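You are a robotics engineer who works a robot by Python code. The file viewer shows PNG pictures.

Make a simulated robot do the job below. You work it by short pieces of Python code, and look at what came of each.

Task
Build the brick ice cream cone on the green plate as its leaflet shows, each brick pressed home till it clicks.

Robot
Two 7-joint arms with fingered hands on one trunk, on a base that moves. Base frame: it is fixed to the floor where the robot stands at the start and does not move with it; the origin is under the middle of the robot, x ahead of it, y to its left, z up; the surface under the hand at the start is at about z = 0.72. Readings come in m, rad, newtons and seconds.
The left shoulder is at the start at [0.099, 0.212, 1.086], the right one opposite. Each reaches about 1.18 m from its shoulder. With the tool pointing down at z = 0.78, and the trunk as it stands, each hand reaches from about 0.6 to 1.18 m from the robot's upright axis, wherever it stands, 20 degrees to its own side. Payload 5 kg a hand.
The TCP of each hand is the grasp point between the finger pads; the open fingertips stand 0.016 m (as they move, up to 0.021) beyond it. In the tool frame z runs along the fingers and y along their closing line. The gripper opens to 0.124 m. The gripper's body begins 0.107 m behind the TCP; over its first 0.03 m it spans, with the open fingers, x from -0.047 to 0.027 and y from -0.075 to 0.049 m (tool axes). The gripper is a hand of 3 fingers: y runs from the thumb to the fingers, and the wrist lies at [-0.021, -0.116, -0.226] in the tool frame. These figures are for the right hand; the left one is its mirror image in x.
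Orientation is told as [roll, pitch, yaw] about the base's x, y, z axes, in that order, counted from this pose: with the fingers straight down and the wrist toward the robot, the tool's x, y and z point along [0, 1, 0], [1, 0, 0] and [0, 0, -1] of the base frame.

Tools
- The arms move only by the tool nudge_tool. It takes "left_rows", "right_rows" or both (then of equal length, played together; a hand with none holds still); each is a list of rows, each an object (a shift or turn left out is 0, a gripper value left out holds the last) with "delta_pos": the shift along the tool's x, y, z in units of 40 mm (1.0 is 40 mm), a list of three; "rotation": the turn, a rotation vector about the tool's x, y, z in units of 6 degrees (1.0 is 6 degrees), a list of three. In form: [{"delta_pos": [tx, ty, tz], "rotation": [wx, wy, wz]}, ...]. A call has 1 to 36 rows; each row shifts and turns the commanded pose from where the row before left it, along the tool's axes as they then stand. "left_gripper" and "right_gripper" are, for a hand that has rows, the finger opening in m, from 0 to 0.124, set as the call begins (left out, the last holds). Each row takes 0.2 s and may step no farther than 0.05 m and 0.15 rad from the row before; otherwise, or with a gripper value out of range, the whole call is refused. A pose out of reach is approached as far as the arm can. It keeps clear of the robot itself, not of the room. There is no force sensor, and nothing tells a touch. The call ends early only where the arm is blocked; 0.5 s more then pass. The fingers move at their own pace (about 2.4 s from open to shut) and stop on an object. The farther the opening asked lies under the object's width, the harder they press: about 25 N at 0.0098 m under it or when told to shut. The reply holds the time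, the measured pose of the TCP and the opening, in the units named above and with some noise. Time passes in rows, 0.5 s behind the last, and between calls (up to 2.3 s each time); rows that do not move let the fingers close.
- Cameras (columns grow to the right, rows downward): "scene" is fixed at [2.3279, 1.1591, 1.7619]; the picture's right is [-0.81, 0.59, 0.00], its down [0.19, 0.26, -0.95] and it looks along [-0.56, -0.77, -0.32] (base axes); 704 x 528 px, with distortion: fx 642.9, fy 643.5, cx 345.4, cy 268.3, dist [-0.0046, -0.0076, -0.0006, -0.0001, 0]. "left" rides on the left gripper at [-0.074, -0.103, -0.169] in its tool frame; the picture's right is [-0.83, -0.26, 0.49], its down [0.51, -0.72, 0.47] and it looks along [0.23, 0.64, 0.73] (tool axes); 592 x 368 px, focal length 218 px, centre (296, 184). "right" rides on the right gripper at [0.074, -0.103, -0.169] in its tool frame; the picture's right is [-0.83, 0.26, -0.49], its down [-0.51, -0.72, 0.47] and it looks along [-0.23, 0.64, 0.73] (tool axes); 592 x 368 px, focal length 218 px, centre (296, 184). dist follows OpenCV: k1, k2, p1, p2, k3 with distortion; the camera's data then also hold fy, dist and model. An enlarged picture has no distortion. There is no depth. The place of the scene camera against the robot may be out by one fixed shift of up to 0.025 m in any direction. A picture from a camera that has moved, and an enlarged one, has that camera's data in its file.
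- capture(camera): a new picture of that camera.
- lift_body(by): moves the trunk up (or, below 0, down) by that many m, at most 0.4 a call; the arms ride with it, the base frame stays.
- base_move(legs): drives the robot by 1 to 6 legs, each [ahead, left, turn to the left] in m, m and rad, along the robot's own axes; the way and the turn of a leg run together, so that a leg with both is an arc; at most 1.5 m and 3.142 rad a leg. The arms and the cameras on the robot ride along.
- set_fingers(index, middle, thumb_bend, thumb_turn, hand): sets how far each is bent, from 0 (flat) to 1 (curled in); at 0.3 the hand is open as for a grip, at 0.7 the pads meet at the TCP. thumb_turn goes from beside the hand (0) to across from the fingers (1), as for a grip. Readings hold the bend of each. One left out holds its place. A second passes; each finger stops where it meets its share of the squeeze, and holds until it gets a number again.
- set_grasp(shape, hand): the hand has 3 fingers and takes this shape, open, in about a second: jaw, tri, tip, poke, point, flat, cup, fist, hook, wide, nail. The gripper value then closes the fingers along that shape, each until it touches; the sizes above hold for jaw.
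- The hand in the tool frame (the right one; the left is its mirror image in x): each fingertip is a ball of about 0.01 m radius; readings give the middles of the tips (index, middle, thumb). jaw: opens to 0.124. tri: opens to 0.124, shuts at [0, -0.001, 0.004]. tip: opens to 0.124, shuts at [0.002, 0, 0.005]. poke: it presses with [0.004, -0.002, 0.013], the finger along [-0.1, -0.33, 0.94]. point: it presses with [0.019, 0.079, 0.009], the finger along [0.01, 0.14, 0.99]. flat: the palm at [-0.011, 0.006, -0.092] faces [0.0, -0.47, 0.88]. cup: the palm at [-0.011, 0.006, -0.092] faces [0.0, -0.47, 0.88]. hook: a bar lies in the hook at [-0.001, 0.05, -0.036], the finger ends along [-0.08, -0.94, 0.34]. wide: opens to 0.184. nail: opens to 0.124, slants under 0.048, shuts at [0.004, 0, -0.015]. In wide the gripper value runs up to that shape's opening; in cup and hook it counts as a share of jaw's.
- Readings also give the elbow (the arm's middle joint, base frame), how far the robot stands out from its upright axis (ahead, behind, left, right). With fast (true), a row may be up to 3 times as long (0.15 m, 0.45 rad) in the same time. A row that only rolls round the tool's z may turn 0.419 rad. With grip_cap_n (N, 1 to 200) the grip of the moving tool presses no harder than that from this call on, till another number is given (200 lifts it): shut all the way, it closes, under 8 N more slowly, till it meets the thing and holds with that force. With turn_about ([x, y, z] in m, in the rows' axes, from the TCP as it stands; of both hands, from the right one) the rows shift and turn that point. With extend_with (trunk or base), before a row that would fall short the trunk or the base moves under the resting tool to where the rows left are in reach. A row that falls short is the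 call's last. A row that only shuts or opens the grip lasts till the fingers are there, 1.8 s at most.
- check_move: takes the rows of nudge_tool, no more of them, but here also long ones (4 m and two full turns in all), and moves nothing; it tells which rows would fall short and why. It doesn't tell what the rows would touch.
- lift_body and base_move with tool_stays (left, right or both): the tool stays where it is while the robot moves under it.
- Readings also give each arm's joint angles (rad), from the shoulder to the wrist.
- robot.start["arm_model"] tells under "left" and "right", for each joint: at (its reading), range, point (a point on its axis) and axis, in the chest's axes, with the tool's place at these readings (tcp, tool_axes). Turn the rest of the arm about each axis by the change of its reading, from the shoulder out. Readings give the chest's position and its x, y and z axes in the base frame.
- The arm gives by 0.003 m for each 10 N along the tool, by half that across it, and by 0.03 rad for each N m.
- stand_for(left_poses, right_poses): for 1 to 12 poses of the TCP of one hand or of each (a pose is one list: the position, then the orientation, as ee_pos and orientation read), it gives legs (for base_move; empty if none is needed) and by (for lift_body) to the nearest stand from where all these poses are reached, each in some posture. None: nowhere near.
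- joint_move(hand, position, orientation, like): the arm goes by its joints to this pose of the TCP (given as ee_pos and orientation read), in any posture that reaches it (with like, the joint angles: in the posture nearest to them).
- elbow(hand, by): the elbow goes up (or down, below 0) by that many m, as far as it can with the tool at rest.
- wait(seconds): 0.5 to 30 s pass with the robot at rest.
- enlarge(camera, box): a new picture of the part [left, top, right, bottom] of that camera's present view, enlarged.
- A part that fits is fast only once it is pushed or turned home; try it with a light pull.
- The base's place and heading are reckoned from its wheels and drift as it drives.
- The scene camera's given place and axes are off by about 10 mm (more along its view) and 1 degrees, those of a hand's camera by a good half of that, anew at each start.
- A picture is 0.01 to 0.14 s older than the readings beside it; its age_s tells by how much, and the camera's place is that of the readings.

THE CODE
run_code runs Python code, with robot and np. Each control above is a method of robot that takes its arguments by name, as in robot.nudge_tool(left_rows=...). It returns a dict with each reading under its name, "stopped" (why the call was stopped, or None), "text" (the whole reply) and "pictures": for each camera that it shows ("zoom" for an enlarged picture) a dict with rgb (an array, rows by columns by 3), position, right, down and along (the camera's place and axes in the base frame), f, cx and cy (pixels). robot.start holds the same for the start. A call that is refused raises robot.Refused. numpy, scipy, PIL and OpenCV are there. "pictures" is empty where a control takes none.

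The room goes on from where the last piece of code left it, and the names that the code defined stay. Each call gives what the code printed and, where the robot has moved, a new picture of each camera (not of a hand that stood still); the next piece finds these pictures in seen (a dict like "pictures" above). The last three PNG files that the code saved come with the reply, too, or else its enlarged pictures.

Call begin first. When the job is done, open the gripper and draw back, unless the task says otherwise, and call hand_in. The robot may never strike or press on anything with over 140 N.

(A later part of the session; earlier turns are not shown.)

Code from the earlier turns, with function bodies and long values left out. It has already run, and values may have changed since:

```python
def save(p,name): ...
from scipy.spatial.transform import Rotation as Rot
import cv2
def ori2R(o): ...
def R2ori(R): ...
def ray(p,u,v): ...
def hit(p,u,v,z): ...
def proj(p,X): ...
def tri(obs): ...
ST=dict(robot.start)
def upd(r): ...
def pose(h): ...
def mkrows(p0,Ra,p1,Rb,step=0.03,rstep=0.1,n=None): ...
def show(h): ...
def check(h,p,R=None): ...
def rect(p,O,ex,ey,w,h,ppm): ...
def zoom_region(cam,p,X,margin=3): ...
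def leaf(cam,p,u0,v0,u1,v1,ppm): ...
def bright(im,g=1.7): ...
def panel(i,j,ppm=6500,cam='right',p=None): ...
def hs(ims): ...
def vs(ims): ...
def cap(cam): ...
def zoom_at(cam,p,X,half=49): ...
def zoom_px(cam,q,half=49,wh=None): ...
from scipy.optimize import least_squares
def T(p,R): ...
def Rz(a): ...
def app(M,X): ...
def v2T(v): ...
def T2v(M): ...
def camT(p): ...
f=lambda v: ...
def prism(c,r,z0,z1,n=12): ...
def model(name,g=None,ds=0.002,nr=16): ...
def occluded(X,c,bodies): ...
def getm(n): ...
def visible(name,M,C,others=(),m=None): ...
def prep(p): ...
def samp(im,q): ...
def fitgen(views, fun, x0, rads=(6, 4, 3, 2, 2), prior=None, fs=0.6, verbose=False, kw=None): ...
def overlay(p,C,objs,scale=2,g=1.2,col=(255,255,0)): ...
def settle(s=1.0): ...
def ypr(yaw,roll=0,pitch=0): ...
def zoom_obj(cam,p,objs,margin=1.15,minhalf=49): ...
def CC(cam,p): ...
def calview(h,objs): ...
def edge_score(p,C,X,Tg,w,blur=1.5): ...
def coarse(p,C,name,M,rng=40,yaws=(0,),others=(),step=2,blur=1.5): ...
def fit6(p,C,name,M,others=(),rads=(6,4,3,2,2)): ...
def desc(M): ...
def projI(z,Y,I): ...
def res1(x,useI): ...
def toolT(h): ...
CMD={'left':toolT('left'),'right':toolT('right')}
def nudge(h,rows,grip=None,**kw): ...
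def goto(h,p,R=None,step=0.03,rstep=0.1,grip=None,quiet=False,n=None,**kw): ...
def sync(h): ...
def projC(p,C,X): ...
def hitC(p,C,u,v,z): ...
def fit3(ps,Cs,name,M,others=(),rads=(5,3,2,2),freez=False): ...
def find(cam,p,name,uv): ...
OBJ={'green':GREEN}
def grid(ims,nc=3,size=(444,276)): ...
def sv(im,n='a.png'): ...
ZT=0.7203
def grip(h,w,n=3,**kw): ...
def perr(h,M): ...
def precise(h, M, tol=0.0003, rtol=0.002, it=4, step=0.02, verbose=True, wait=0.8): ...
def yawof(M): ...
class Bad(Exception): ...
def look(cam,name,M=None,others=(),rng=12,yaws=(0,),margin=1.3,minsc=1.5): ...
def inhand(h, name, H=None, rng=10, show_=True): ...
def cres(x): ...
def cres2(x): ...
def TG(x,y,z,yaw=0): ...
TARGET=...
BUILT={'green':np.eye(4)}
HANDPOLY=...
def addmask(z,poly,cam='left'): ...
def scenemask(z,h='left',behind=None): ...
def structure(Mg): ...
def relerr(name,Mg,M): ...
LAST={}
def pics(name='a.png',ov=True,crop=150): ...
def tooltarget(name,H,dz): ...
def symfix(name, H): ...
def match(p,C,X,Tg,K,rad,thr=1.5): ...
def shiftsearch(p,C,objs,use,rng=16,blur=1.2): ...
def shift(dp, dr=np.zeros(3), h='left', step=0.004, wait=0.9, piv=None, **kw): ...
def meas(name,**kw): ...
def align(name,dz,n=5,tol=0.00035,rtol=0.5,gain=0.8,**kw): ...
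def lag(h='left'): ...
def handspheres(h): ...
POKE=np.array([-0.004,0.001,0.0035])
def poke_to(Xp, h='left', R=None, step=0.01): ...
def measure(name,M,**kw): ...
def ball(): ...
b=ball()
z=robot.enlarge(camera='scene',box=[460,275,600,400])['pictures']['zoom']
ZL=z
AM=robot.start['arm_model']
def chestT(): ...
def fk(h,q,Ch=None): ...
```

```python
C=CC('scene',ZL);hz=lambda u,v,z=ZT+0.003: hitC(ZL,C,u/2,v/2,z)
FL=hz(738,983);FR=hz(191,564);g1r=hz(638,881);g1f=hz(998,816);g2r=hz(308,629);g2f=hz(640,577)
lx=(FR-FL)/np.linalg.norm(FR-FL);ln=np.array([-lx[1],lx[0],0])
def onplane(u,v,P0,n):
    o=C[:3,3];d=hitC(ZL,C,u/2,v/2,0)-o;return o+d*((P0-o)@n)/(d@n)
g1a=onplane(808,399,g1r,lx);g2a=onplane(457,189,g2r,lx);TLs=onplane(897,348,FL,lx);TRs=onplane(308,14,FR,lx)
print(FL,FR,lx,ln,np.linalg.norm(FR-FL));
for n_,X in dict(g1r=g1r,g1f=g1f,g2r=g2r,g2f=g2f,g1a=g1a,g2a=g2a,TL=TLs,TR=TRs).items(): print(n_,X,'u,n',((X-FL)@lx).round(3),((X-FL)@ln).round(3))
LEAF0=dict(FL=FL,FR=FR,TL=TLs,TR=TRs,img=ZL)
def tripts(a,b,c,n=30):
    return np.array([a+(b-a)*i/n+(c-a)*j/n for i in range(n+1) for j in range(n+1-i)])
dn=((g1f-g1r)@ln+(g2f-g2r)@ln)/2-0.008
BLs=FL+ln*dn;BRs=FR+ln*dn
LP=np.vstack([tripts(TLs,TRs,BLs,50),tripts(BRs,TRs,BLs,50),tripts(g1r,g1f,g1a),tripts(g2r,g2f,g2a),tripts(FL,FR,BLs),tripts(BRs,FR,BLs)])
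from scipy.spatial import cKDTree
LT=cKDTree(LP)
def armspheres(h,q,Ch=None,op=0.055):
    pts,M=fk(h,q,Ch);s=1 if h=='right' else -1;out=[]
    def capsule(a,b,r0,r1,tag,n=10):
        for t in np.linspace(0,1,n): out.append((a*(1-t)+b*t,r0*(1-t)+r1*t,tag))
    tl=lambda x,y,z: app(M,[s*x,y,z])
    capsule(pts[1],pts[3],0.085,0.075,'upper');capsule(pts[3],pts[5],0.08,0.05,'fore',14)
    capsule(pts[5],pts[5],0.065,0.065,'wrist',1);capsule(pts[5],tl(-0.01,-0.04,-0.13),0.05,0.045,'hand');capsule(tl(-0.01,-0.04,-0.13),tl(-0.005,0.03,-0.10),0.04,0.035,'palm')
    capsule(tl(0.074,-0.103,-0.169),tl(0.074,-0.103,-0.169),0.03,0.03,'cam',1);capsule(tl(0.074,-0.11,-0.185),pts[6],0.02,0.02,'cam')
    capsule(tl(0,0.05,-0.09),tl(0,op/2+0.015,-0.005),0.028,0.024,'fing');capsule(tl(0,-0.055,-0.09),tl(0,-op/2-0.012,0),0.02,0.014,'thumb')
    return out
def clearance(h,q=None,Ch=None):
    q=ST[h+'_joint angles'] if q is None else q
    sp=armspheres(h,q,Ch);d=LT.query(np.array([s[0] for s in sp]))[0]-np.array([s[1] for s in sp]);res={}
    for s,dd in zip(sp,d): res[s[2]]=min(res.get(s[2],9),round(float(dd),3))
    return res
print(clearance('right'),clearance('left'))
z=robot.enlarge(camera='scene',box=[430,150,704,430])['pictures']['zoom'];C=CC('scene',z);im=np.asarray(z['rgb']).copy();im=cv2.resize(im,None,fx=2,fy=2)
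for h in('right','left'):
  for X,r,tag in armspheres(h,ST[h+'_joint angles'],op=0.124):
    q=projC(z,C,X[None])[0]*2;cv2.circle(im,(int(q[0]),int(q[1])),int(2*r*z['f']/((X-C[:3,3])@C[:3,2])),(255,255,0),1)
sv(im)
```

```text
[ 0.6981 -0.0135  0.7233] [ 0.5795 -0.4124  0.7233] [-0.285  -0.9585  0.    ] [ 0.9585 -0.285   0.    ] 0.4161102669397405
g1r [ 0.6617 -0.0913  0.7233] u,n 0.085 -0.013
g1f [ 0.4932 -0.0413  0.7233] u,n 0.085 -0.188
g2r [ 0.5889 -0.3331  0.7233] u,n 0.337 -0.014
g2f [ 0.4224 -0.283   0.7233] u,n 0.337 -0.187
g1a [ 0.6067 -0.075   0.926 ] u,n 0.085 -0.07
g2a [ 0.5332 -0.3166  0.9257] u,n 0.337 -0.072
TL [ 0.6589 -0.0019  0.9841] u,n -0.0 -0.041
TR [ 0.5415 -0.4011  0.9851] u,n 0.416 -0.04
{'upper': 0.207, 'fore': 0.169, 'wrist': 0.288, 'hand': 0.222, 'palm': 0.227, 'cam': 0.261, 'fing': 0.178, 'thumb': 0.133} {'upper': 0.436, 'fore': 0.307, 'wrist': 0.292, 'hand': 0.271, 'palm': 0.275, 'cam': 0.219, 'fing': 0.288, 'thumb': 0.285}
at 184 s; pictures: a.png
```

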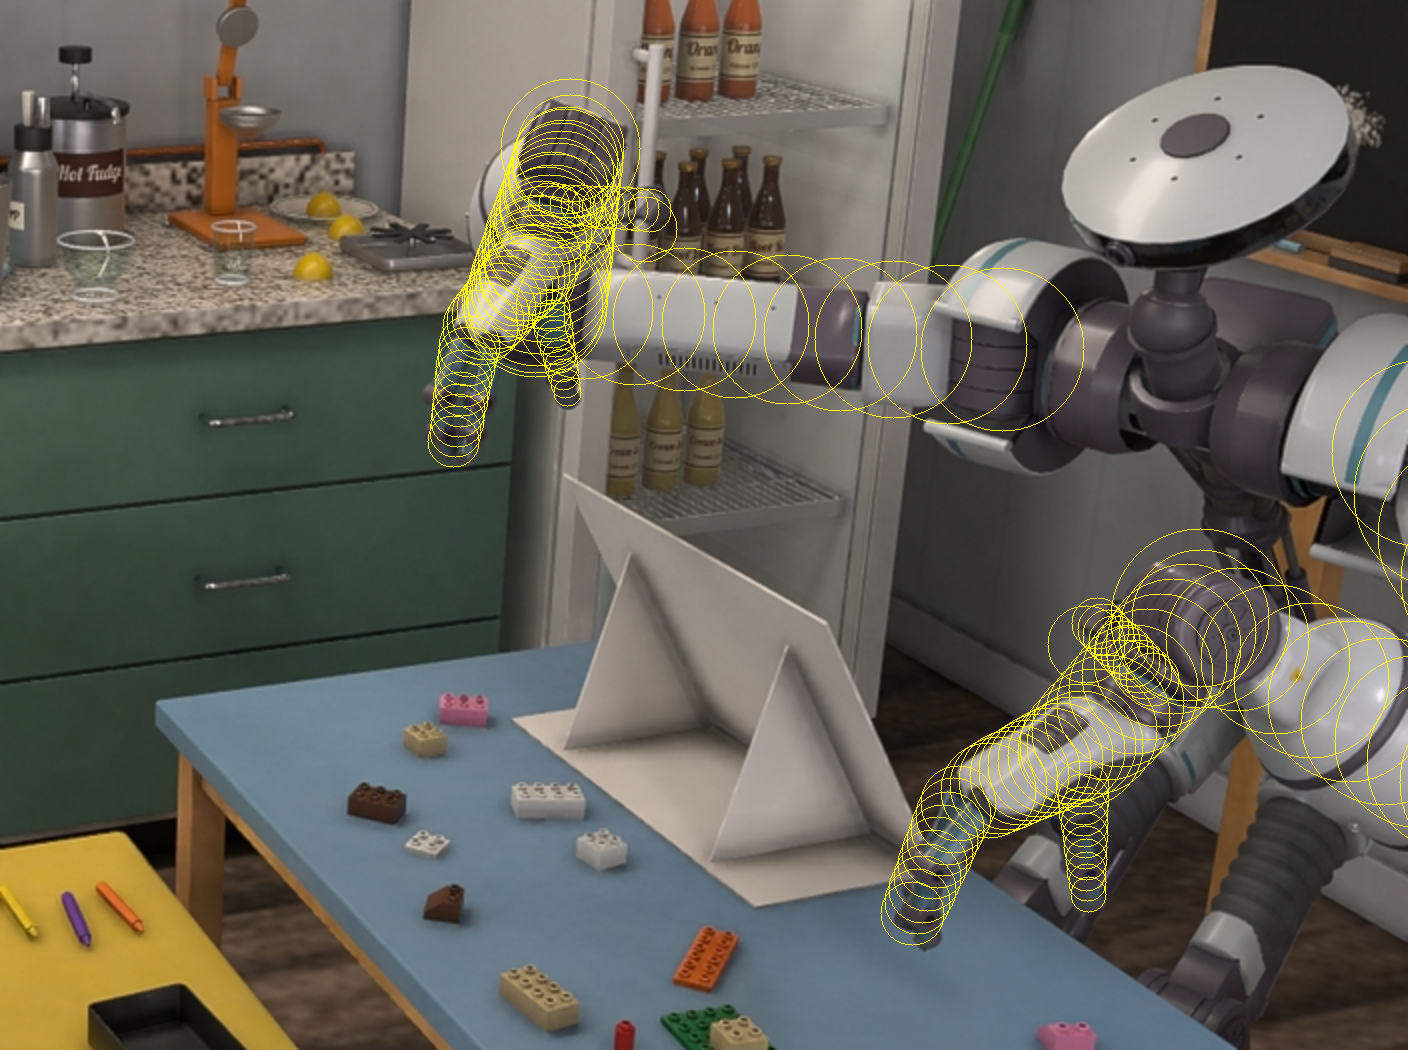

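```python
def ik(h,M,q0,Ch=None,elb_z=None,w=1e-3):
    lo,hi=np.array(AM[h]['range']).T;q0=np.clip(np.array(q0,float),lo+0.03,hi-0.03)
    def f(q):
        pts,A=fk(h,q,Ch);r=np.r_[A[:3,3]-M[:3,3],0.3*Rot.from_matrix(A[:3,:3]@M[:3,:3].T).as_rotvec(),w*(q-q0)]
        return r if elb_z is None else np.r_[r,0.1*(pts[3][2]-elb_z)]
    s=least_squares(f,q0,bounds=(lo+0.02,hi-0.02),max_nfev=60);return s.x,np.linalg.norm(s.fun[:6])
qR=np.array(ST['right_joint angles'])
cands=dict(tanB=[76.9],pink23=[43.7,133.7],brown23=[25.6,115.6],whiteP=[21.1,111.1],white24=[53.1,143.1],white22=[81.9],brownS=[38])
for n,ys in cands.items():
    for y in ys:
        M=T(OBJ[n][:3,3]*[1,1,0]+[0,0,0.74],ypr(y))
        for ez in(1.0,1.15,1.3):
            q,e=ik('right',M,qR,elb_z=ez);pts,_=fk('right',q);c=clearance('right',q);k=min(c,key=c.get)
            print(n,y,'err %.4f'%e,q.round(2),'elbow',pts[3].round(2),k,c[k],'fore',c['fore'],'upper',c['upper'])
```

```text
tanB 76.9 err 0.1838 [ 2.66  1.19 -2.55  2.03 -2.21  0.34 -2.98] elbow [ 0.29 -0.65  1.15] fore -0.001 fore -0.001 upper 0.283
tanB 76.9 err 0.1838 [ 2.66  1.19 -2.55  2.03 -2.21  0.34 -2.98] elbow [ 0.29 -0.65  1.15] fore -0.002 fore -0.002 upper 0.283
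tanB 76.9 err 0.1838 [ 2.66  1.19 -2.55  2.03 -2.21  0.34 -2.98] elbow [ 0.29 -0.65  1.15] fore -0.003 fore -0.003 upper 0.282
pink23 43.7 err 0.0039 [ 0.09  2.22 -0.24  1.96 -2.84 -0.29 -1.85] elbow [ 0.27 -0.6   1.31] fing 0.046 fore 0.105 upper 0.334
pink23 43.7 err 0.0021 [ 0.09  2.22 -0.24  1.96 -2.84 -0.29 -1.85] elbow [ 0.27 -0.6   1.31] fing 0.046 fore 0.104 upper 0.334
pink23 43.7 err 0.0002 [ 0.09  2.23 -0.25  1.96 -2.84 -0.29 -1.84] elbow [ 0.28 -0.59  1.32] fing 0.046 fore 0.103 upper 0.334
pink23 133.7 err 0.2599 [ 2.    0.66 -2.55  0.38 -2.84 -1.99 -2.6 ] elbow [ 0.47 -0.49  0.98] fore 0.029 fore 0.029 upper 0.034
pink23 133.7 err 0.2599 [ 2.    0.67 -2.55  0.38 -2.84 -1.99 -2.59] elbow [ 0.47 -0.49  0.98] fore 0.03 fore 0.03 upper 0.035
pink23 133.7 err 0.2599 [ 2.01  0.67 -2.55  0.39 -2.84 -1.99 -2.59] elbow [ 0.47 -0.49  0.98] fore 0.032 fore 0.032 upper 0.037
brown23 25.6 err 0.0035 [ 1.99  1.09 -1.54  1.63 -1.78  0.78 -2.98] elbow [ 0.35 -0.62  1.03] fore 0.045 fore 0.045 upper 0.205
brown23 25.6 err 0.0000 [ 2.5   0.99 -2.26  1.62 -1.53  0.49 -2.97] elbow [ 0.38 -0.6   1.15] fore 0.057 fore 0.057 upper 0.216
brown23 25.6 err 0.0026 [ 2.67  0.89 -2.55  1.63 -1.38  0.34 -2.98] elbow [ 0.4  -0.57  1.2 ] fore 0.063 fore 0.063 upper 0.222
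brown23 115.6 err 0.1228 [ 2.01  0.37 -2.55  0.05 -2.84 -1.95 -2.23] elbow [ 0.54 -0.37  0.97] fore -0.075 fore -0.075 upper -0.07
brown23 115.6 err 0.1228 [ 2.01  0.37 -2.55  0.05 -2.84 -1.95 -2.23] elbow [ 0.54 -0.37  0.97] fore -0.075 fore -0.075 upper -0.07
brown23 115.6 err 0.1228 [ 2.01  0.37 -2.55  0.05 -2.84 -1.95 -2.23] elbow [ 0.54 -0.37  0.97] fore -0.075 fore -0.075 upper -0.07
whiteP 21.1 err 0.0000 [ 1.89  0.97 -1.39  1.67 -1.99  0.9  -2.74] elbow [ 0.39 -0.59  1.  ] fore 0.001 fore 0.001 upper 0.157
whiteP 21.1 err 0.0000 [ 2.46  0.89 -2.2   1.67 -1.82  0.54 -2.55] elbow [ 0.42 -0.57  1.15] fore 0.03 fore 0.03 upper 0.18
whiteP 21.1 err 0.0005 [ 2.66  0.75 -2.55  1.67 -1.73  0.34 -2.45] elbow [ 0.44 -0.52  1.22] fore 0.056 fore 0.056 upper 0.2
whiteP 111.1 err 0.1165 [ 2.02  0.28 -2.55  0.05 -2.84 -1.88 -2.1 ] elbow [ 0.55 -0.32  0.97] fore -0.075 fore -0.075 upper -0.07
whiteP 111.1 err 0.1165 [ 2.02  0.28 -2.55  0.05 -2.84 -1.88 -2.1 ] elbow [ 0.55 -0.32  0.97] fore -0.075 fore -0.075 upper -0.07
whiteP 111.1 err 0.1165 [ 2.02  0.28 -2.55  0.05 -2.84 -1.88 -2.1 ] elbow [ 0.55 -0.32  0.97] fore -0.074 fore -0.074 upper -0.069
white24 53.1 err 0.0344 [ 2.73  0.99 -2.55  2.02 -1.72  0.34 -2.98] elbow [ 0.35 -0.6   1.2 ] fore -0.022 fore -0.022 upper 0.253
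white24 53.1 err 0.0343 [ 2.73  0.99 -2.55  2.02 -1.72  0.34 -2.98] elbow [ 0.35 -0.6   1.2 ] fore -0.021 fore -0.021 upper 0.252
white24 53.1 err 0.0343 [ 2.73  0.99 -2.55  2.02 -1.72  0.35 -2.98] elbow [ 0.36 -0.6   1.2 ] fore -0.02 fore -0.02 upper 0.252
white24 143.1 err 0.2334 [ 2.09  0.35 -2.55  0.41 -2.84 -1.99 -2.43] elbow [ 0.55 -0.35  1.01] fore -0.059 fore -0.059 upper -0.054
white24 143.1 err 0.2334 [ 2.09  0.35 -2.55  0.41 -2.84 -1.99 -2.43] elbow [ 0.55 -0.36  1.01] fore -0.057 fore -0.057 upper -0.052
white24 143.1 err 0.2334 [ 2.1   0.35 -2.55  0.42 -2.84 -1.99 -2.43] elbow [ 0.55 -0.36  1.01] fore -0.055 fore -0.055 upper -0.05
white22 81.9 err 0.1024 [ 2.67  0.72 -2.55  1.99 -1.91  0.17 -2.98] elbow [ 0.44 -0.51  1.23] fore -0.024 fore -0.024 upper 0.201
white22 81.9 err 0.1023 [ 2.68  0.72 -2.55  1.99 -1.91  0.17 -2.98] elbow [ 0.44 -0.51  1.23] fore -0.023 fore -0.023 upper 0.201
white22 81.9 err 0.1023 [ 2.68  0.72 -2.55  2.   -1.91  0.18 -2.98] elbow [ 0.44 -0.51  1.23] fore -0.023 fore -0.023 upper 0.202
brownS 38 err 0.0204 [ 2.21  0.72 -1.86  1.43 -1.66  0.65 -2.98] elbow [ 0.48 -0.5   1.08] fore 0.009 fore 0.009 upper 0.077
brownS 38 err 0.0199 [ 2.34  0.69 -2.06  1.43 -1.54  0.54 -2.98] elbow [ 0.49 -0.49  1.12] fore 0.033 fore 0.033 upper 0.097
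brownS 38 err 0.0213 [ 2.44  0.64 -2.23  1.44 -1.44  0.44 -2.98] elbow [ 0.49 -0.47  1.16] fore 0.055 fore 0.055 upper 0.117
at 184 s; pictures: none, as the robot has not moved
```

```python
import time
def fastfk(h,q,Ch):
    a=AM[h]
    if 'np' not in a:
        P_=np.array(a['point']);A_=np.array(a['axis']);A_/=np.linalg.norm(A_,axis=1)[:,None]
        K_=np.array([[[0,-x[2],x[1]],[x[2],0,-x[0]],[-x[1],x[0],0]] for x in A_]);a['np']=(P_,A_,K_,K_@K_,np.array(a['at']),T(a['tcp'],np.array(a['tool_axes']).T))
    P_,A_,K_,K2,at,Tt=a['np'];R=Ch[:3,:3].copy();t=Ch[:3,3].copy();pts=np.zeros((7,3));axs=np.zeros((7,3));d=np.asarray(q)-at
    for i in range(7):
        pts[i]=R@P_[i]+t;axs[i]=R@A_[i];R=R@(np.eye(3)+np.sin(d[i])*K_[i]+(1-np.cos(d[i]))*K2[i]);t=pts[i]-R@P_[i]
    return pts,axs,T(t,R)@Tt
def fk(h,q,Ch=None):
    p,a,M=fastfk(h,q,chestT() if Ch is None else Ch);return p,M
def ik(h,M,q0,Ch=None,elb_z=None,it=60,mg=0.05):
    Ch=chestT() if Ch is None else Ch;lo,hi=np.array(AM[h]['range']).T;q=np.clip(np.array(q0,float),lo+mg,hi-mg)
    for k in range(it):
        pts,axs,A=fastfk(h,q,Ch);e=np.r_[M[:3,3]-A[:3,3],0.3*Rot.from_matrix(M[:3,:3]@A[:3,:3].T).as_rotvec()]
        J=np.vstack([np.cross(axs,A[:3,3]-pts).T,0.3*axs.T]);err=np.linalg.norm(e)
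        if elb_z is not None and k<it*0.6:
            je=np.cross(axs,pts[3]-pts)[:,2]*(np.arange(7)<3);J=np.vstack([J,0.3*je]);e=np.r_[e,0.3*(elb_z-pts[3][2])]
        elif err<1e-5: break
        dq=J.T@np.linalg.solve(J@J.T+1e-4*np.eye(len(e)),e);fr=~(((q<=lo+mg+1e-9)&(dq<0))|((q>=hi-mg-1e-9)&(dq>0)))
        if not fr.all(): J=J*fr;dq=J.T@np.linalg.solve(J@J.T+1e-4*np.eye(len(e)),e)
        q=np.clip(q+dq*min(1,0.4/max(1e-9,abs(dq).max())),lo+mg,hi-mg)
    return q,err
def bestik(h,M,Ch=None,seeds=None):
    out=[]
    for sd in seeds or ([2.0,1.0,-1.5,1.8,1.3,-0.8,0.2],[2.4,0.9,-2.2,1.8,1.5,-0.5,0.8],[2.0,1.0,-1.5,1.8,-1.8,0.8,-2.5],[0.3,2.0,0,1.8,0.3,0.3,1.3],[1.2,1.2,-0.6,1.8,0.9,-1.2,0.9]):
        for ez in(1.0,1.15,1.3,1.45):
            q,e=ik(h,M,sd,Ch,ez)
            if e<0.001: c=clearance(h,q,Ch);k=min(c,key=c.get);out.append((min(c['fore'],c['upper']),k,c[k],q,fk(h,q,Ch)[0][3]))
    return sorted(out,key=lambda o:-o[0])
Ch0=chestT();Ch1=Ch0.copy();Ch1[2,3]+=0.2
t0=time.time()
for lab,Ch in(('now',Ch0),('up',Ch1)):
  for n,ys in cands.items():
    for y in ys:
        M=T(OBJ[n][:3,3]*[1,1,0]+[0,0,0.74],ypr(y));o=bestik('right',M,Ch)
        if o: b=o[0];print(lab,n,y,'arm',b[0],b[1],b[2],b[3].round(2),b[4].round(2),'worst',o[-1][0])
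        else: print(lab,n,y,'none')
print(time.time()-t0)
```

```text
now tanB 76.9 arm 0.122 fing 0.093 [ 2.64  1.17 -2.42  1.61  2.46 -0.89 -1.41] [ 0.3  -0.64  1.15] worst 0.11
now pink23 43.7 arm 0.102 fing 0.046 [ 0.48  1.4   0.01  1.96  1.65 -0.92 -0.49] [ 0.12 -0.68  1.  ] worst 0.096
now pink23 133.7 arm 0.11 fing 0.002 [ 2.59  1.13 -2.38  1.59  2.34 -1.44 -2.15] [ 0.32 -0.63  1.15] worst 0.103
now brown23 25.6 arm 0.079 fore 0.079 [-0.32  2.52  0.2   1.62  0.05  0.12  2.12] [ 0.44 -0.49  1.28] worst 0.046
now brown23 115.6 arm 0.071 fore 0.071 [ 2.41  0.61 -2.44  0.96  2.81 -1.39 -2.11] [ 0.5  -0.47  1.14] worst 0.022
now whiteP 21.1 arm 0.068 fore 0.068 [-0.4   2.52  0.4   1.66  1.47 -0.19  0.77] [ 0.46 -0.48  1.26] worst 0.001
now whiteP 111.1 arm 0.066 fore 0.066 [ 2.41  0.56 -2.38  1.03  2.81 -1.27 -1.95] [ 0.51 -0.45  1.15] worst -0.007
now white24 53.1 arm 0.018 cam 0.014 [-0.21  2.52  0.14  1.93  0.61  0.2   1.19] [ 0.41 -0.49  1.32] worst -0.016
now white24 143.1 arm 0.077 fing 0.016 [-0.54  2.52  0.61  1.49 -0.47  1.27  0.89] [ 0.48 -0.48  1.22] worst -0.003
now white22 81.9 arm 0.056 fing 0.053 [-0.44  2.52  0.52  1.72 -0.22  0.51  1.66] [ 0.46 -0.48  1.25] worst -0.025
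now brownS 38 arm 0.085 fore 0.085 [ 2.55  0.52 -2.49  1.37  2.37 -0.33 -0.35] [ 0.51 -0.43  1.2 ] worst -0.023
up tanB 76.9 arm 0.127 fing 0.093 [ 2.27  0.99 -2.46  1.39  2.81 -0.68 -1.84] [ 0.38 -0.6   1.28] worst 0.093
up pink23 43.7 arm 0.102 fing 0.046 [ 0.53  0.94 -0.04  1.75  1.33 -1.02 -0.72] [ 0.1 -0.6  1. ] worst 0.095
up pink23 133.7 arm 0.12 fing 0.002 [-0.8   2.27  0.51  1.38 -0.55  1.12  0.66] [ 0.42 -0.57  1.3 ] worst 0.076
up brown23 25.6 arm 0.1 fore 0.1 [-0.75  2.52  0.35  1.41  1.52  0.1   0.55] [ 0.49 -0.48  1.33] worst 0.009
up brown23 115.6 arm 0.094 fore 0.094 [ 2.03  0.49 -2.32  0.6   2.81 -1.37 -2.27] [ 0.52 -0.41  1.19] worst -0.044
up whiteP 21.1 arm 0.087 fore 0.087 [-0.82  2.52  0.57  1.45  0.59 -0.16  1.49] [ 0.5  -0.48  1.3 ] worst -0.038
up whiteP 111.1 arm 0.101 fore 0.101 [ 2.05  0.45 -2.3   0.7   2.81 -1.24 -2.12] [ 0.53 -0.39  1.2 ] worst -0.06
up white24 53.1 arm 0.031 cam 0.014 [-0.66  2.52  0.28  1.72  1.42  0.21  0.25] [ 0.49 -0.48  1.36] worst -0.034
up white24 143.1 arm 0.111 fing 0.016 [ 2.26  0.54 -2.51  1.27  2.66 -1.13 -2.39] [ 0.52 -0.44  1.28] worst -0.058
up white22 81.9 arm 0.071 fing 0.053 [ 2.27  0.63 -2.44  1.51  2.81 -0.42 -1.59] [ 0.5  -0.47  1.29] worst -0.059
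up brownS 38 arm 0.119 fore 0.119 [ 2.23  0.42 -2.51  1.13  2.81 -0.18 -0.85] [ 0.55 -0.39  1.27] worst -0.063
11.221752405166626
at 184 s; pictures: none, as the robot has not moved
```

```python
print(ST['left_joint angles'])
qL=np.array(ST['left_joint angles'])
seedsL=([2.0,0.7,-1.5,1.6,1.3,-0.8,0.2],[2.4,0.6,-2.2,1.5,1.5,-0.5,-0.8],[1.6,0.7,-0.7,1.6,0.9,-1.4,0.0],[2.4,0.6,-2.2,1.5,2.4,-0.5,-1.5])
candL=dict(white22=[-98.1],white24=[-126.9],brownS=[-142,-52,38],whiteP=[-68.9,-158.9],brown23=[-64.4,-154.4],tanB=[-103.1],orange=[-65],tan24=[-10.8])
for lab,Ch in(('now',Ch0),('up',Ch1)):
  for n,ys in candL.items():
    for y in ys:
        M=T(OBJ[n][:3,3]*[1,1,0]+[0,0,0.74],ypr(y));o=bestik('left',M,Ch,seedsL)
        if o: b=o[0];print(lab,n,y,'arm',b[0],b[1],b[2],b[3].round(2),b[4].round(2),'worst',o[-1][0],o[-1][4].round(2))
        else: print(lab,n,y,'none')
for n,y in(('white24',53.1),('white22',81.9)):
  for roll in(15,25,35):
    M=T(OBJ[n][:3,3]*[1,1,0]+[0,0,0.74],ypr(y,roll));o=bestik('right',M,Ch0)
    if o: b=o[0];print('R',n,y,roll,'arm',b[0],b[1],b[2],b[3].round(2),b[4].round(2),'worst',o[-1][0],fk('right',b[3])[0][5])
PS=cap('scene');C=CC('scene',PS)
for uv in((150,402),(330,372),(10,400)): print('floor',hitC(PS,C,*uv,0.0))
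for uv in((472,228),(300,245),(0,268)): print('counter',hitC(PS,C,*uv,0.9))
```

```text
[1.51, 0.826, -0.559, 1.848, 1.014, -1.485, 0.271]
now white22 -98.1 arm 0.021 fore 0.021 [ 2.51  0.14 -2.32  1.46  2.81 -0.56 -1.25] [0.56 0.25 1.21] worst 0.018 [0.56 0.33 1.  ]
now white24 -126.9 arm 0.016 fore 0.016 [ 2.41 -0.07 -2.21  1.19  2.81 -0.93 -1.57] [0.57 0.15 1.16] worst -0.036 [0.57 0.2  1.  ]
now brownS -142 none
now brownS -52 arm 0.051 fore 0.051 [ 2.48 -0.07 -2.52  1.05  2.76 -0.37 -0.47] [0.56 0.16 1.19] worst 0.041 [0.57 0.25 1.  ]
now brownS 38 arm 0.031 fore 0.031 [ 2.45 -0.32 -2.52  0.92  1.77 -1.1   1.87] [0.54 0.04 1.17] worst -0.061 [0.56 0.12 1.  ]
now whiteP -68.9 arm 0.032 fore 0.032 [ 2.46 -0.14 -2.41  1.08  2.8  -0.43 -0.71] [0.56 0.12 1.18] worst -0.018 [0.57 0.2  1.  ]
now whiteP -158.9 none
now brown23 -64.4 arm 0.03 fore 0.03 [ 2.46 -0.3  -2.47  0.97  2.81 -0.41 -0.52] [0.54 0.05 1.17] worst -0.064 [0.56 0.13 1.  ]
now brown23 -154.4 none
now tanB -103.1 arm 0.009 fore 0.009 [ 2.38 -0.33 -2.23  0.98  2.81 -0.69 -1.11] [0.54 0.03 1.14] worst -0.057 [0.55 0.08 1.  ]
now orange -65 arm 0.132 cam 0.073 [ 1.98  0.65 -1.51  1.6   1.54 -0.87 -0.24] [0.49 0.47 1.  ] worst 0.131 [0.52 0.37 1.24]
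now tan24 -10.8 arm 0.11 fore 0.11 [ 2.01  0.35 -1.51  1.22  0.94 -1.02  0.82] [0.55 0.34 1.  ] worst 0.101 [0.56 0.25 1.2 ]
up white22 -98.1 arm 0.028 fore 0.028 [ 2.19  0.07 -2.36  1.23  2.81 -0.48 -1.44] [0.58 0.22 1.25] worst -0.004 [0.48 0.28 1.  ]
up white24 -126.9 arm 0.036 fore 0.036 [ 2.1  -0.17 -2.32  0.93  2.81 -0.88 -1.75] [0.56 0.11 1.22] worst -0.06 [0.48 0.13 1.  ]
up brownS -142 none
up brownS -52 arm 0.058 fore 0.058 [ 2.11 -0.13 -2.52  0.74  2.78 -0.32 -0.65] [0.57 0.13 1.21] worst -0.038 [0.47 0.11 1.  ]
up brownS 38 arm 0.03 fore 0.03 [ 2.   -0.35 -2.4   0.53  1.43 -1.09  1.83] [0.53 0.02 1.17] worst -0.041 [0.47 0.02 1.05]
up whiteP -68.9 arm 0.046 fore 0.046 [ 2.1  -0.21 -2.44  0.78  2.81 -0.39 -0.9 ] [0.56 0.09 1.21] worst -0.05 [0.47 0.09 1.  ]
up whiteP -158.9 none
up brown23 -64.4 arm 0.035 fore 0.035 [ 2.04 -0.35 -2.45  0.62  2.66 -0.4  -0.63] [0.53 0.03 1.19] worst -0.047 [0.46 0.03 1.03]
up brown23 -154.4 none
up tanB -103.1 arm -0.001 fore -0.001 [ 1.87 -0.35 -1.92  0.64  2.19 -0.78 -1.11] [0.51 0.02 1.13] worst -0.042 [0.47 0.02 1.05]
up orange -65 arm 0.132 cam 0.073 [ 1.9   0.54 -1.79  1.38  1.63 -0.54 -0.41] [0.5  0.43 1.15] worst 0.13 [0.43 0.41 1.  ]
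up tan24 -10.8 arm 0.104 fore 0.104 [ 2.18  0.05 -2.51  0.96  1.35 -0.36  1.22] [0.58 0.22 1.25] worst 0.07 [0.48 0.25 1.  ]
R white24 53.1 15 arm 0.047 cam 0.045 [-0.28  2.52  0.16  1.77  0.4   0.51  1.54] [ 0.43 -0.49  1.3 ] worst 0.023 [ 0.6944 -0.4019  0.9524]
R white24 53.1 25 arm 0.058 thumb 0.048 [-0.35  2.52  0.18  1.66  0.39  0.71  1.64] [ 0.44 -0.49  1.27] worst 0.044 [ 0.723  -0.4233  0.9354]
R white24 53.1 35 arm 0.062 thumb 0.048 [ 1.85  1.06 -1.45  1.54  2.27 -1.09 -0.53] [ 0.35 -0.61  1.  ] worst 0.057 [ 0.7489 -0.4426  0.9126]
R white22 81.9 15 arm 0.064 fing 0.054 [-0.57  2.52  0.65  1.52 -0.26  0.83  1.82] [ 0.48 -0.47  1.2 ] worst -0.013 [ 0.7979 -0.291   0.9523]
R white22 81.9 25 arm 0.052 fore 0.052 [-0.69  2.52  0.78  1.39 -0.3   1.04  1.93] [ 0.5  -0.47  1.16] worst -0.012 [ 0.8332 -0.2961  0.9354]
R white22 81.9 35 arm 0.027 fore 0.027 [ 2.33  0.61 -2.22  1.24  2.81 -1.25 -1.1 ] [ 0.51 -0.46  1.12] worst -0.018 [ 0.8652 -0.3005  0.9125]
floor [ 1.3265 -1.9533  0.    ]
floor [ 0.3393 -1.6788  0.    ]
floor [ 1.9279 -2.4106  0.    ]
counter [-0.2339 -1.1676  0.9   ]
counter [ 0.7065 -1.4107  0.9   ]
counter [ 1.9455 -1.8335  0.9   ]
at 186 s; pictures: none, as the robot has not moved
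```

```python
def baseT(x,y,a): return T([x,y,0],Rz(np.radians(a)))
seedsR=([1.8,1.0,-1.0,1.7,1.5,-0.8,-0.3],[1.8,1.0,-1.0,1.7,-1.8,0.9,-2.7])
tests=[('tanB',OBJ['tanB'][:2,3],76.9),('pink23',OBJ['pink23'][:2,3],43.7),('brown23',OBJ['brown23'][:2,3],25.6),('whiteP',OBJ['whiteP'][:2,3],21),('white24',OBJ['white24'][:2,3],53.1),('white22',OBJ['white22'][:2,3],81.9),('st1',[0.87,-0.06],30),('st2',[0.95,-0.12],30)]
for b in((0,-0.2,0),(-0.05,-0.35,0),(0,-0.35,15),(0.0,-0.45,25),(0.05,-0.55,30)):
    Ch=baseT(*b)@Ch0;line=[]
    for n,xy,y in tests:
        M=T([xy[0],xy[1],0.74],ypr(y));r=[]
        for ez in(0.92,1.1):
            q,e=ik('right',M,seedsR[0],Ch,ez);c=clearance('right',q,Ch);r.append('%.3f'%min(c['fore'],c['upper'],c['wrist']) if e<0.001 else 'x')
        line.append(n+':'+'/'.join(r))
    print(b,' '.join(line))
print(check('right',[0.55,-0.55,1.12],ypr(-60,0,25)))
```

```text
(0, -0.2, 0) tanB:0.145/0.145 pink23:0.087/0.087 brown23:0.098/0.104 whiteP:0.061/0.072 white24:0.022/0.024 white22:0.039/0.053 st1:0.002/0.042 st2:0.014/0.056
(-0.05, -0.35, 0) tanB:0.145/0.145 pink23:0.087/0.087 brown23:0.112/0.116 whiteP:0.069/0.078 white24:0.030/0.030 white22:0.042/0.054 st1:-0.045/0.016 st2:-0.066/0.021
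(0, -0.35, 15) tanB:0.145/0.145 pink23:0.087/0.087 brown23:0.128/0.133 whiteP:0.101/0.109 white24:0.030/0.030 white22:0.081/0.093 st1:0.050/0.080 st2:0.074/0.105
(0.0, -0.45, 25) tanB:0.145/0.145 pink23:0.087/0.087 brown23:0.134/0.134 whiteP:0.117/0.117 white24:0.030/0.030 white22:0.094/0.094 st1:0.069/0.091 st2:0.099/0.127
(0.05, -0.55, 30) tanB:0.145/0.145 pink23:x/x brown23:0.134/0.134 whiteP:0.117/0.117 white24:0.030/0.030 white22:0.094/0.094 st1:0.091/0.091 st2:0.145/0.168
right hand would fall short: row 8 (row 8: joint 1, 6 at its end (1 is at the shoulder); short by 0.022 m and 0.087 rad; another posture of the arm reaches the last pose; with extend_with the robot looks for a place from which the rows are in reach)
right fingertips at the last pose, as now bent (base frame): [[0.587, -0.6, 1.085], [0.565, -0.613, 1.084], [0.515, -0.494, 1.148]]
at 188 s; pictures: scene
```

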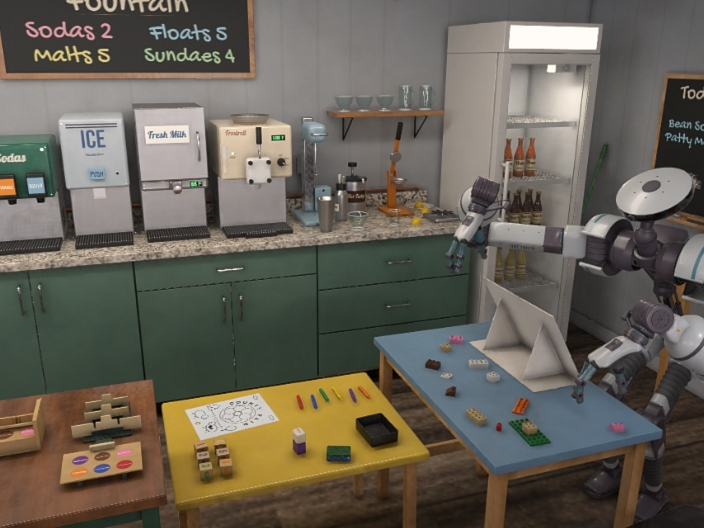

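```python
C=CC('scene',ZL)
print('fridge corner',hitC(ZL,C,1005/2,558/2,0),'wall',hitC(ZL,C,1035/2,395/2,0),hitC(ZL,C,1330/2,570/2,0))
C=CC('scene',PS)
for uv in((374,339),(496,472),(661,429)): print('table',hitC(PS,C,*uv,ZT))
C=CC('scene',ZL);print('right end',hitC(ZL,C,0,436/2,ZT),hitC(ZL,C,375/2,388/2,ZT),'near edge',hitC(ZL,C,1210/2,895/2,ZT),hitC(ZL,C,1408/2,1025/2,ZT))
z=robot.enlarge(camera='scene',box=[540,340,704,528])['pictures']['zoom'];sv(z['rgb'],'a.png');ZF=z
for dy in(0,):
  for b in((-0.08,-0.35,20),(-0.1,-0.42,25),(-0.05,-0.42,25),(-0.08,-0.5,30)):
    Ch=baseT(*b)@Ch0;line=[]
    for n,xy,y in tests:
        M=T([xy[0],xy[1],0.74],ypr(y));r=[]
        for ez in(0.92,1.1):
            q,e=ik('right',M,seedsR[0],Ch,ez);c=clearance('right',q,Ch);r.append('%.3f'%min(c['fore'],c['upper'],c['wrist']) if e<0.001 else 'x')
        line.append(n+':'+'/'.join(r))
    print(b,' '.join(line))
```

```text
fridge corner [-1.1834 -1.1363  0.    ] wall [-1.4922 -1.3265  0.    ] [-1.373  -0.9735  0.    ]
table [ 0.8554 -0.6501  0.7203]
table [1.1301 0.2014 0.7203]
table [0.5715 0.3465 0.7203]
right end [ 0.5387 -0.5758  0.7203] [ 0.3423 -0.5111  0.7203] near edge [0.4776 0.0481 0.7203] [0.5095 0.1555 0.7203]
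(-0.08, -0.35, 20) tanB:0.145/0.145 pink23:0.087/0.087 brown23:0.114/0.118 whiteP:0.076/0.085 white24:0.030/0.030 white22:0.052/0.065 st1:-0.001/0.039 st2:0.007/0.052
(-0.1, -0.42, 25) tanB:0.145/0.145 pink23:0.087/0.087 brown23:0.119/0.123 whiteP:0.082/0.090 white24:0.030/0.030 white22:0.056/0.068 st1:-0.013/0.032 st2:-0.011/0.041
(-0.05, -0.42, 25) tanB:0.145/0.145 pink23:0.087/0.087 brown23:0.129/0.133 whiteP:0.100/0.108 white24:0.030/0.030 white22:0.078/0.090 st1:0.032/0.065 st2:0.053/0.087
(-0.08, -0.5, 30) tanB:0.145/0.145 pink23:0.087/0.087 brown23:0.132/0.134 whiteP:0.100/0.108 white24:0.030/0.030 white22:0.076/0.087 st1:0.006/0.044 st2:0.015/0.059
at 190 s; pictures: a.png
```

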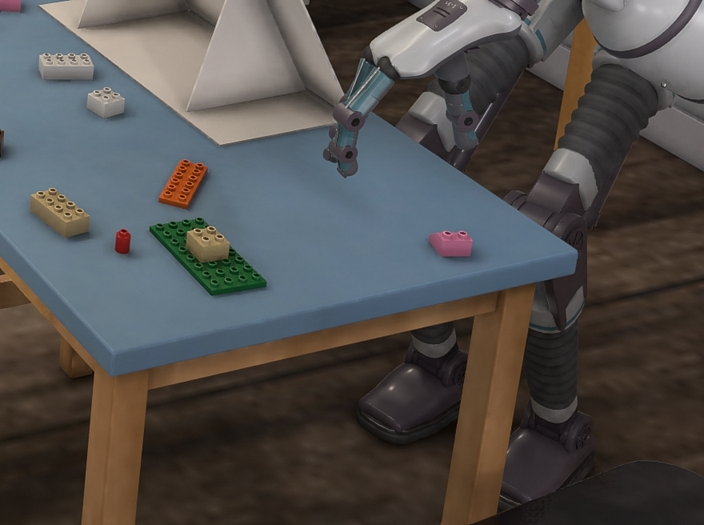

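```python
C=CC('scene',ZF);print('toe',hitC(ZF,C,358,425,0.0),hitC(ZF,C,392,442,0.0),'table leg',hitC(ZF,C,75,376,0.0))
print(check('left',[0.64,0.36,1.10],ypr(-10)))
goto('left',[0.78,0.30,1.05],ypr(-15));goto('left',[0.64,0.36,1.10],ypr(-10));print(ST['left_elbow'],clearance('left'))
r=upd(robot.base_move(legs=[[-0.03,-0.45,0]]));print(r['stopped'],r['robot x, y, heading'],r['stands out'])
```

```text
toe [ 0.1054 -0.1297  0.    ] [ 0.099  -0.0753  0.    ] table leg [ 0.3663 -0.4698  0.    ]
every row is in reach
left fingertips at the last pose, as now bent (base frame): [[0.706, 0.336, 1.095], [0.712, 0.361, 1.095], [0.568, 0.373, 1.098]]
left pos [0.778  0.2989 1.0508] ori [  0.2  -0.1 -15.4] open 0.1172 t 193.9 stop None
left pos [0.6395 0.3601 1.1011] ori [  0.2  -0.2 -10.2] open 0.1173 t 195.5 stop None
[0.3017, 0.6416, 1.034] {'upper': 0.49, 'fore': 0.493, 'wrist': 0.478, 'hand': 0.409, 'palm': 0.385, 'cam': 0.409, 'fing': 0.35, 'thumb': 0.376}
None [-0.0273, -0.4439, -0.0] [0.804, 0.297, 0.737, 0.706]
at 200 s; pictures: scene, right, left
```

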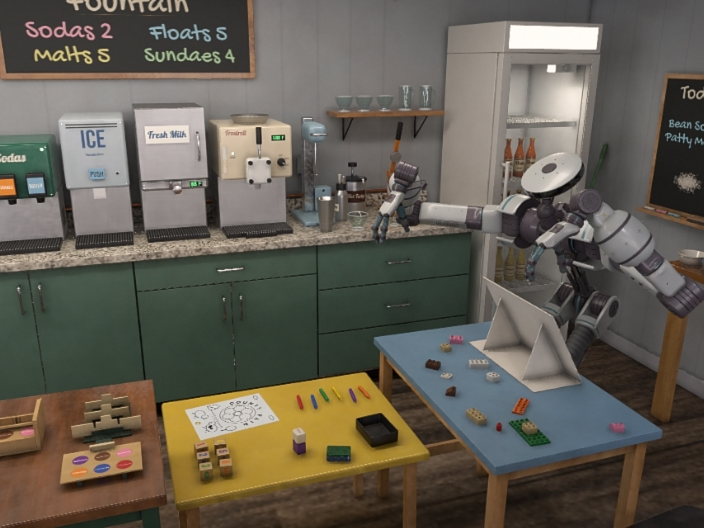

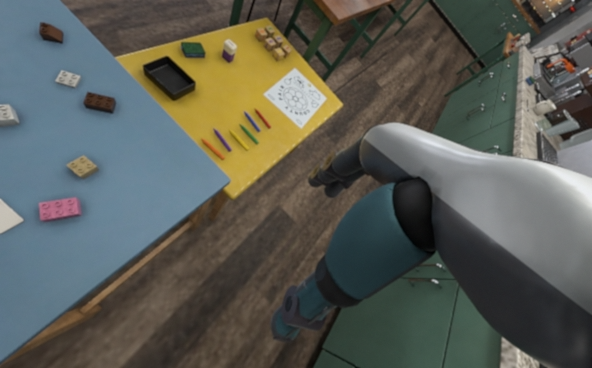

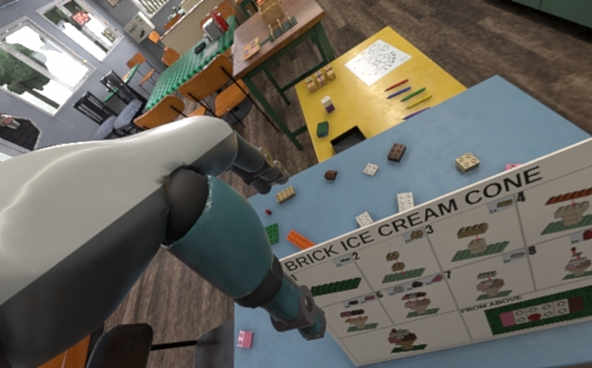

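```python
sync('left');sync('right')
M=T([0.70,-0.80,1.05],ypr(25));q,e=ik('right',M,seedsR[0],None,1.05);print(q,e,fk('right',q)[0][3])
try:
    r=upd(robot.joint_move(hand='right',position=[float(v) for v in M[:3,3]],orientation=[float(v) for v in R2ori(M[:3,:3])],like=[float(v) for v in q]));print(r['stopped'],r['right_joint angles'],r['right_elbow'])
except robot.Refused as ex_: print('refused',ex_)
sync('right');show('right')
```

```text
[ 1.9141  1.149  -0.7849  1.8705  1.4623 -1.4743  0.2157] 6.347005152247833e-16 [ 0.2877 -1.081   1.05  ]
None [1.995, 1.18, -0.899, 1.871, 1.492, -1.421, 0.222] [0.2772, -1.0866, 1.0679]
right pos [ 0.6999 -0.8     1.0517] ori [-0.1 -0.2 24.9] open 0.1239 t 211.9 stop None
at 212 s; pictures: scene, right
```

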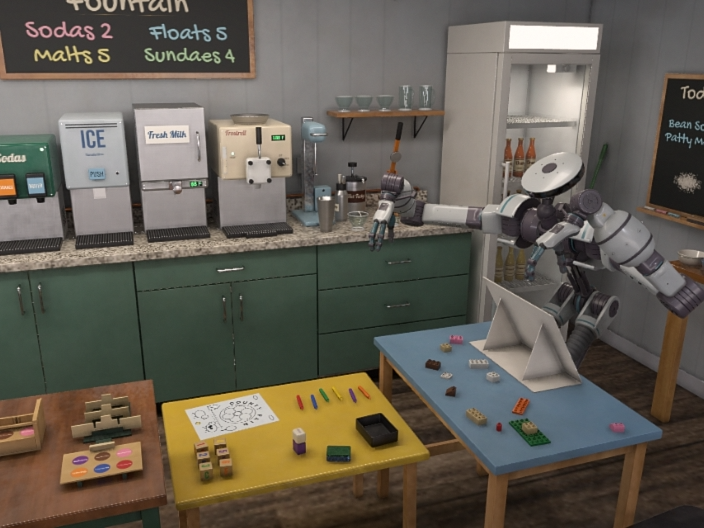

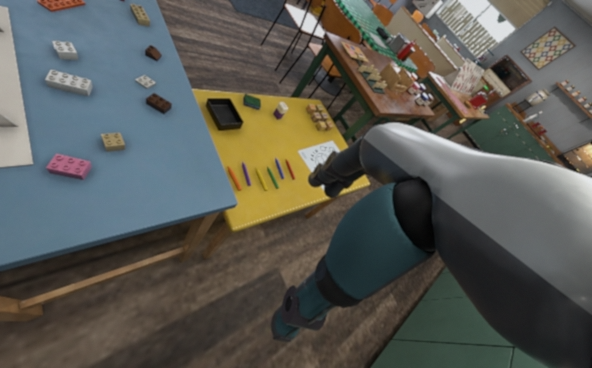

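```python
r=upd(robot.base_move(legs=[[0.03,0,0],[0,0,0.436]]));print(r['stopped'],r['robot x, y, heading'],r['stands out'])
sync('left');sync('right');show('right');print(clearance('right'),clearance('left'),ST['right_elbow'])
def safe_goto(h,p,R=None,seg=0.06,minc=0.03,step=0.03,**kw):
    # straight move in pieces; before each piece predict the clearance to the leaflet stand, after it check the real one
    p=np.array(p,float);p0=CMD[h][:3,3].copy();Ra=CMD[h][:3,:3].copy();R=Ra if R is None else R
    rv=Rot.from_matrix(Ra.T@R).as_rotvec();n=max(1,int(np.ceil(np.linalg.norm(p-p0)/seg)),int(np.ceil(np.linalg.norm(rv)/0.3)))
    way=[T(p0+(p-p0)*(i+1)/n,Ra@Rot.from_rotvec(rv*(i+1)/n).as_matrix()) for i in range(n)]
    i=0;worst=9
    while i<n:
        q=np.array(ST[h+'_joint angles']);cs=[]
        for M in way[i:]:
            q,e=ik(h,M,q,mg=0.0);c=clearance(h,q);cs.append(min(c.values()))
            if e>0.003: raise Bad('out of reach %s %s'%(M[:3,3],q.round(2)))
            if cs[-1]<minc: raise Bad('too near %s %s'%(M[:3,3],c))
        k=1
        while i+k<n and min(cs[:k+1])>0.09 and k<4: k+=1
        M=way[i+k-1];r=goto(h,M[:3,3],M[:3,:3],step=step,quiet=True,**kw);i+=k
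        if r['stopped']: raise Bad('stopped')
        c=clearance(h);worst=min(worst,min(c.values()))
        if min(c.values())<minc*0.7: raise Bad('near %s'%c)
    print(h,'at',np.array(ST[h+'_ee_pos']),'min clearance',worst,'elbow',ST[h+'_elbow'],'q',np.round(ST[h+'_joint angles'],2))
safe_goto('right',[0.80,-0.45,0.90],ypr(45));settle()
```

```text
None [0.0015, -0.4409, 0.43] [0.827, 0.297, 0.737, 0.734]
right pos [ 0.8128 -0.4646  1.051 ] ori [ 0.   0.  49.4] open 0.1239 t 218.2 stop None
{'upper': 0.311, 'fore': 0.323, 'wrist': 0.332, 'hand': 0.291, 'palm': 0.296, 'cam': 0.263, 'fing': 0.28, 'thumb': 0.257} {'upper': 0.466, 'fore': 0.456, 'wrist': 0.441, 'hand': 0.349, 'palm': 0.301, 'cam': 0.392, 'fing': 0.25, 'thumb': 0.305} [0.5443, -0.9012, 1.0657]
right at [ 0.7992 -0.4517  0.8994] min clearance 0.142 elbow [0.5219, -0.9235, 1.0303] q [ 1.78  1.24 -0.99  2.    1.3  -1.19  0.37]
at 221 s; pictures: scene, right, left
```

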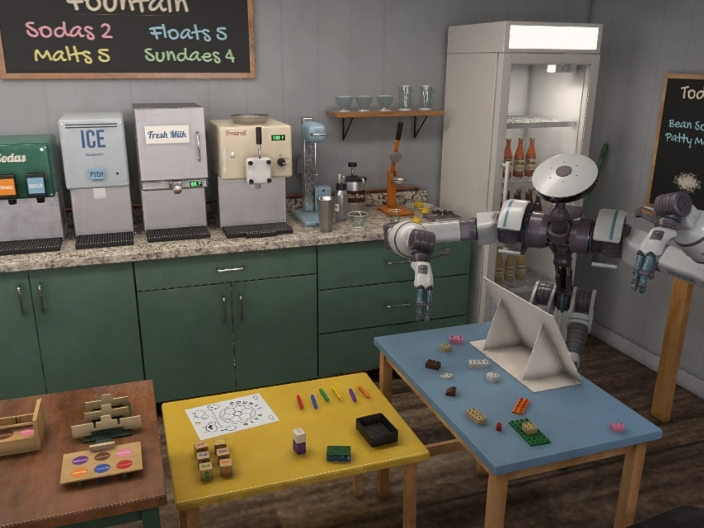

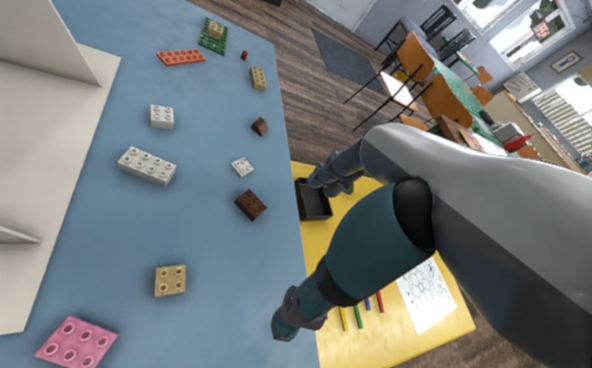

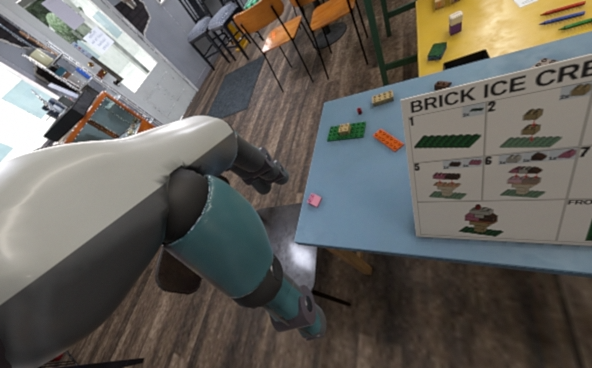

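```python
PR=cap('right')
for n in('tanB','brown23','white24','white22','whiteP','pink23','brownS'): OBJ[n][2,3]=ZT
RV=[]
def rview(names):
    settle(0.9);p=cap('right');out=[]
    for n in names:
        q=projC(p,CC('right',p),OBJ[n][:3,3][None])[0]
        if not(40<q[0]<300 and 30<q[1]<340) or cv2.pointPolygonTest((np.c_[592-HANDPOLY['open'][:,0],HANDPOLY['open'][:,1]]).astype(np.float32),(float(q[0]),float(q[1])),True)>-22: continue
        z=zoom_obj('right',p,[(n,OBJ[n])],1.9);C=CC('right',z)
        M1,sc=coarse(z,C,n,OBJ[n],64,(-3,0,3),step=2);
        if sc<1.5: print('low',n,sc);continue
        M2,_=fit3([z],[C],n,M1,rads=(8,5,3),freez=True);M2,info=fit3([z],[C],n,M2,freez=True)
        print(n,desc(M2),round(sc,2),round(info['med'],2),round(info['inl'],2));RV.append((n,z,M2,C));out.append(overlay(z,C,[(n,M2)],1))
    return out
ims=rview(['tanB','brown23','white24'])
for p_,y,r_,pt in(([0.80,-0.42,0.82],45,0,0),([0.80,-0.42,0.82],90,0,0),([0.84,-0.40,0.83],10,0,0),([0.80,-0.40,0.83],55,20,0),([0.80,-0.42,0.84],55,0,18),([0.78,-0.45,0.83],60,-12,-12)):
    safe_goto('right',p_,ypr(y,r_,pt));ims+=rview(['tanB','brown23','white24'])
sv(grid(ims,5,(355,221)))
```

```text
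tanB [ 703.5  -436.33  723.65] [ 0.   0.  76.5] 3.76 0.4 0.8
brown23 [ 844.05 -361.73  719.93] [  0.     0.   115.03] 3.41 0.27 0.87
white24 [ 708.67 -269.8   723.8 ] [  0.     0.   142.53] 3.39 0.26 0.84
right at [ 0.8007 -0.4206  0.8181] min clearance 0.11 elbow [0.5338, -0.9076, 1.0016] q [ 1.69  1.18 -1.06  1.99  1.16 -1.09  0.43]
tanB [ 704.89 -437.26  723.71] [ 0.    0.   76.48] 3.77 0.42 0.86
brown23 [ 845.29 -363.04  721.65] [  0.     0.   114.92] 3.46 0.3 0.87
white24 [ 709.96 -270.89  724.75] [  0.     0.   142.51] 3.15 0.33 0.81
right at [ 0.7994 -0.4206  0.8193] min clearance 0.192 elbow [0.5503, -0.8836, 0.9926] q [ 1.7   1.12 -1.02  1.75  1.75 -1.17 -0.64]
tanB [ 707.77 -432.49  723.4 ] [ 0.    0.   76.45] 3.42 0.35 0.89
white24 [ 712.88 -266.41  724.24] [  0.     0.   142.38] 3.08 0.28 0.81
right at [ 0.8402 -0.4008  0.8299] min clearance 0.125 elbow [0.5715, -0.8522, 0.9839] q [ 1.74  1.04 -1.08  1.96  0.82 -1.44  1.09]
brown23 [ 837.8  -362.    722.54] [  0.     0.   115.02] 3.21 0.29 0.9
right at [ 0.8004 -0.4005  0.8299] min clearance 0.178 elbow [0.5355, -0.8969, 0.9834] q [ 1.62  1.14 -0.95  1.77  1.68 -1.04  0.06]
tanB [ 704.15 -436.43  720.85] [ 0.   0.  76.5] 3.38 0.49 0.68
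white24 [ 709.42 -270.24  721.77] [  0.     0.   142.43] 3.54 0.29 0.79
right at [ 0.8002 -0.4204  0.8402] min clearance 0.145 elbow [0.5772, -0.8435, 1.0084] q [ 1.84  1.03 -1.09  1.8   1.37 -1.44  0.18]
tanB [ 706.04 -434.98  724.06] [ 0.    0.   76.34] 3.89 0.48 0.73
white24 [ 711.66 -268.63  724.33] [  0.     0.   142.43] 3.25 0.26 0.88
right at [ 0.7799 -0.4512  0.8295] min clearance 0.11 elbow [0.4728, -0.9698, 1.0301] q [ 1.57  1.37 -1.02  2.15  1.05 -0.75  0.23]
tanB [ 704.21 -437.19  724.05] [ 0.   0.  76.6] 3.1 0.33 0.84
brown23 [ 845.5  -361.69  721.97] [  0.     0.   115.03] 3.19 0.43 0.84
white24 [ 708.67 -270.94  725.66] [  0.     0.   142.41] 2.84 0.37 0.9
at 253 s; pictures: scene, right, a.png
```

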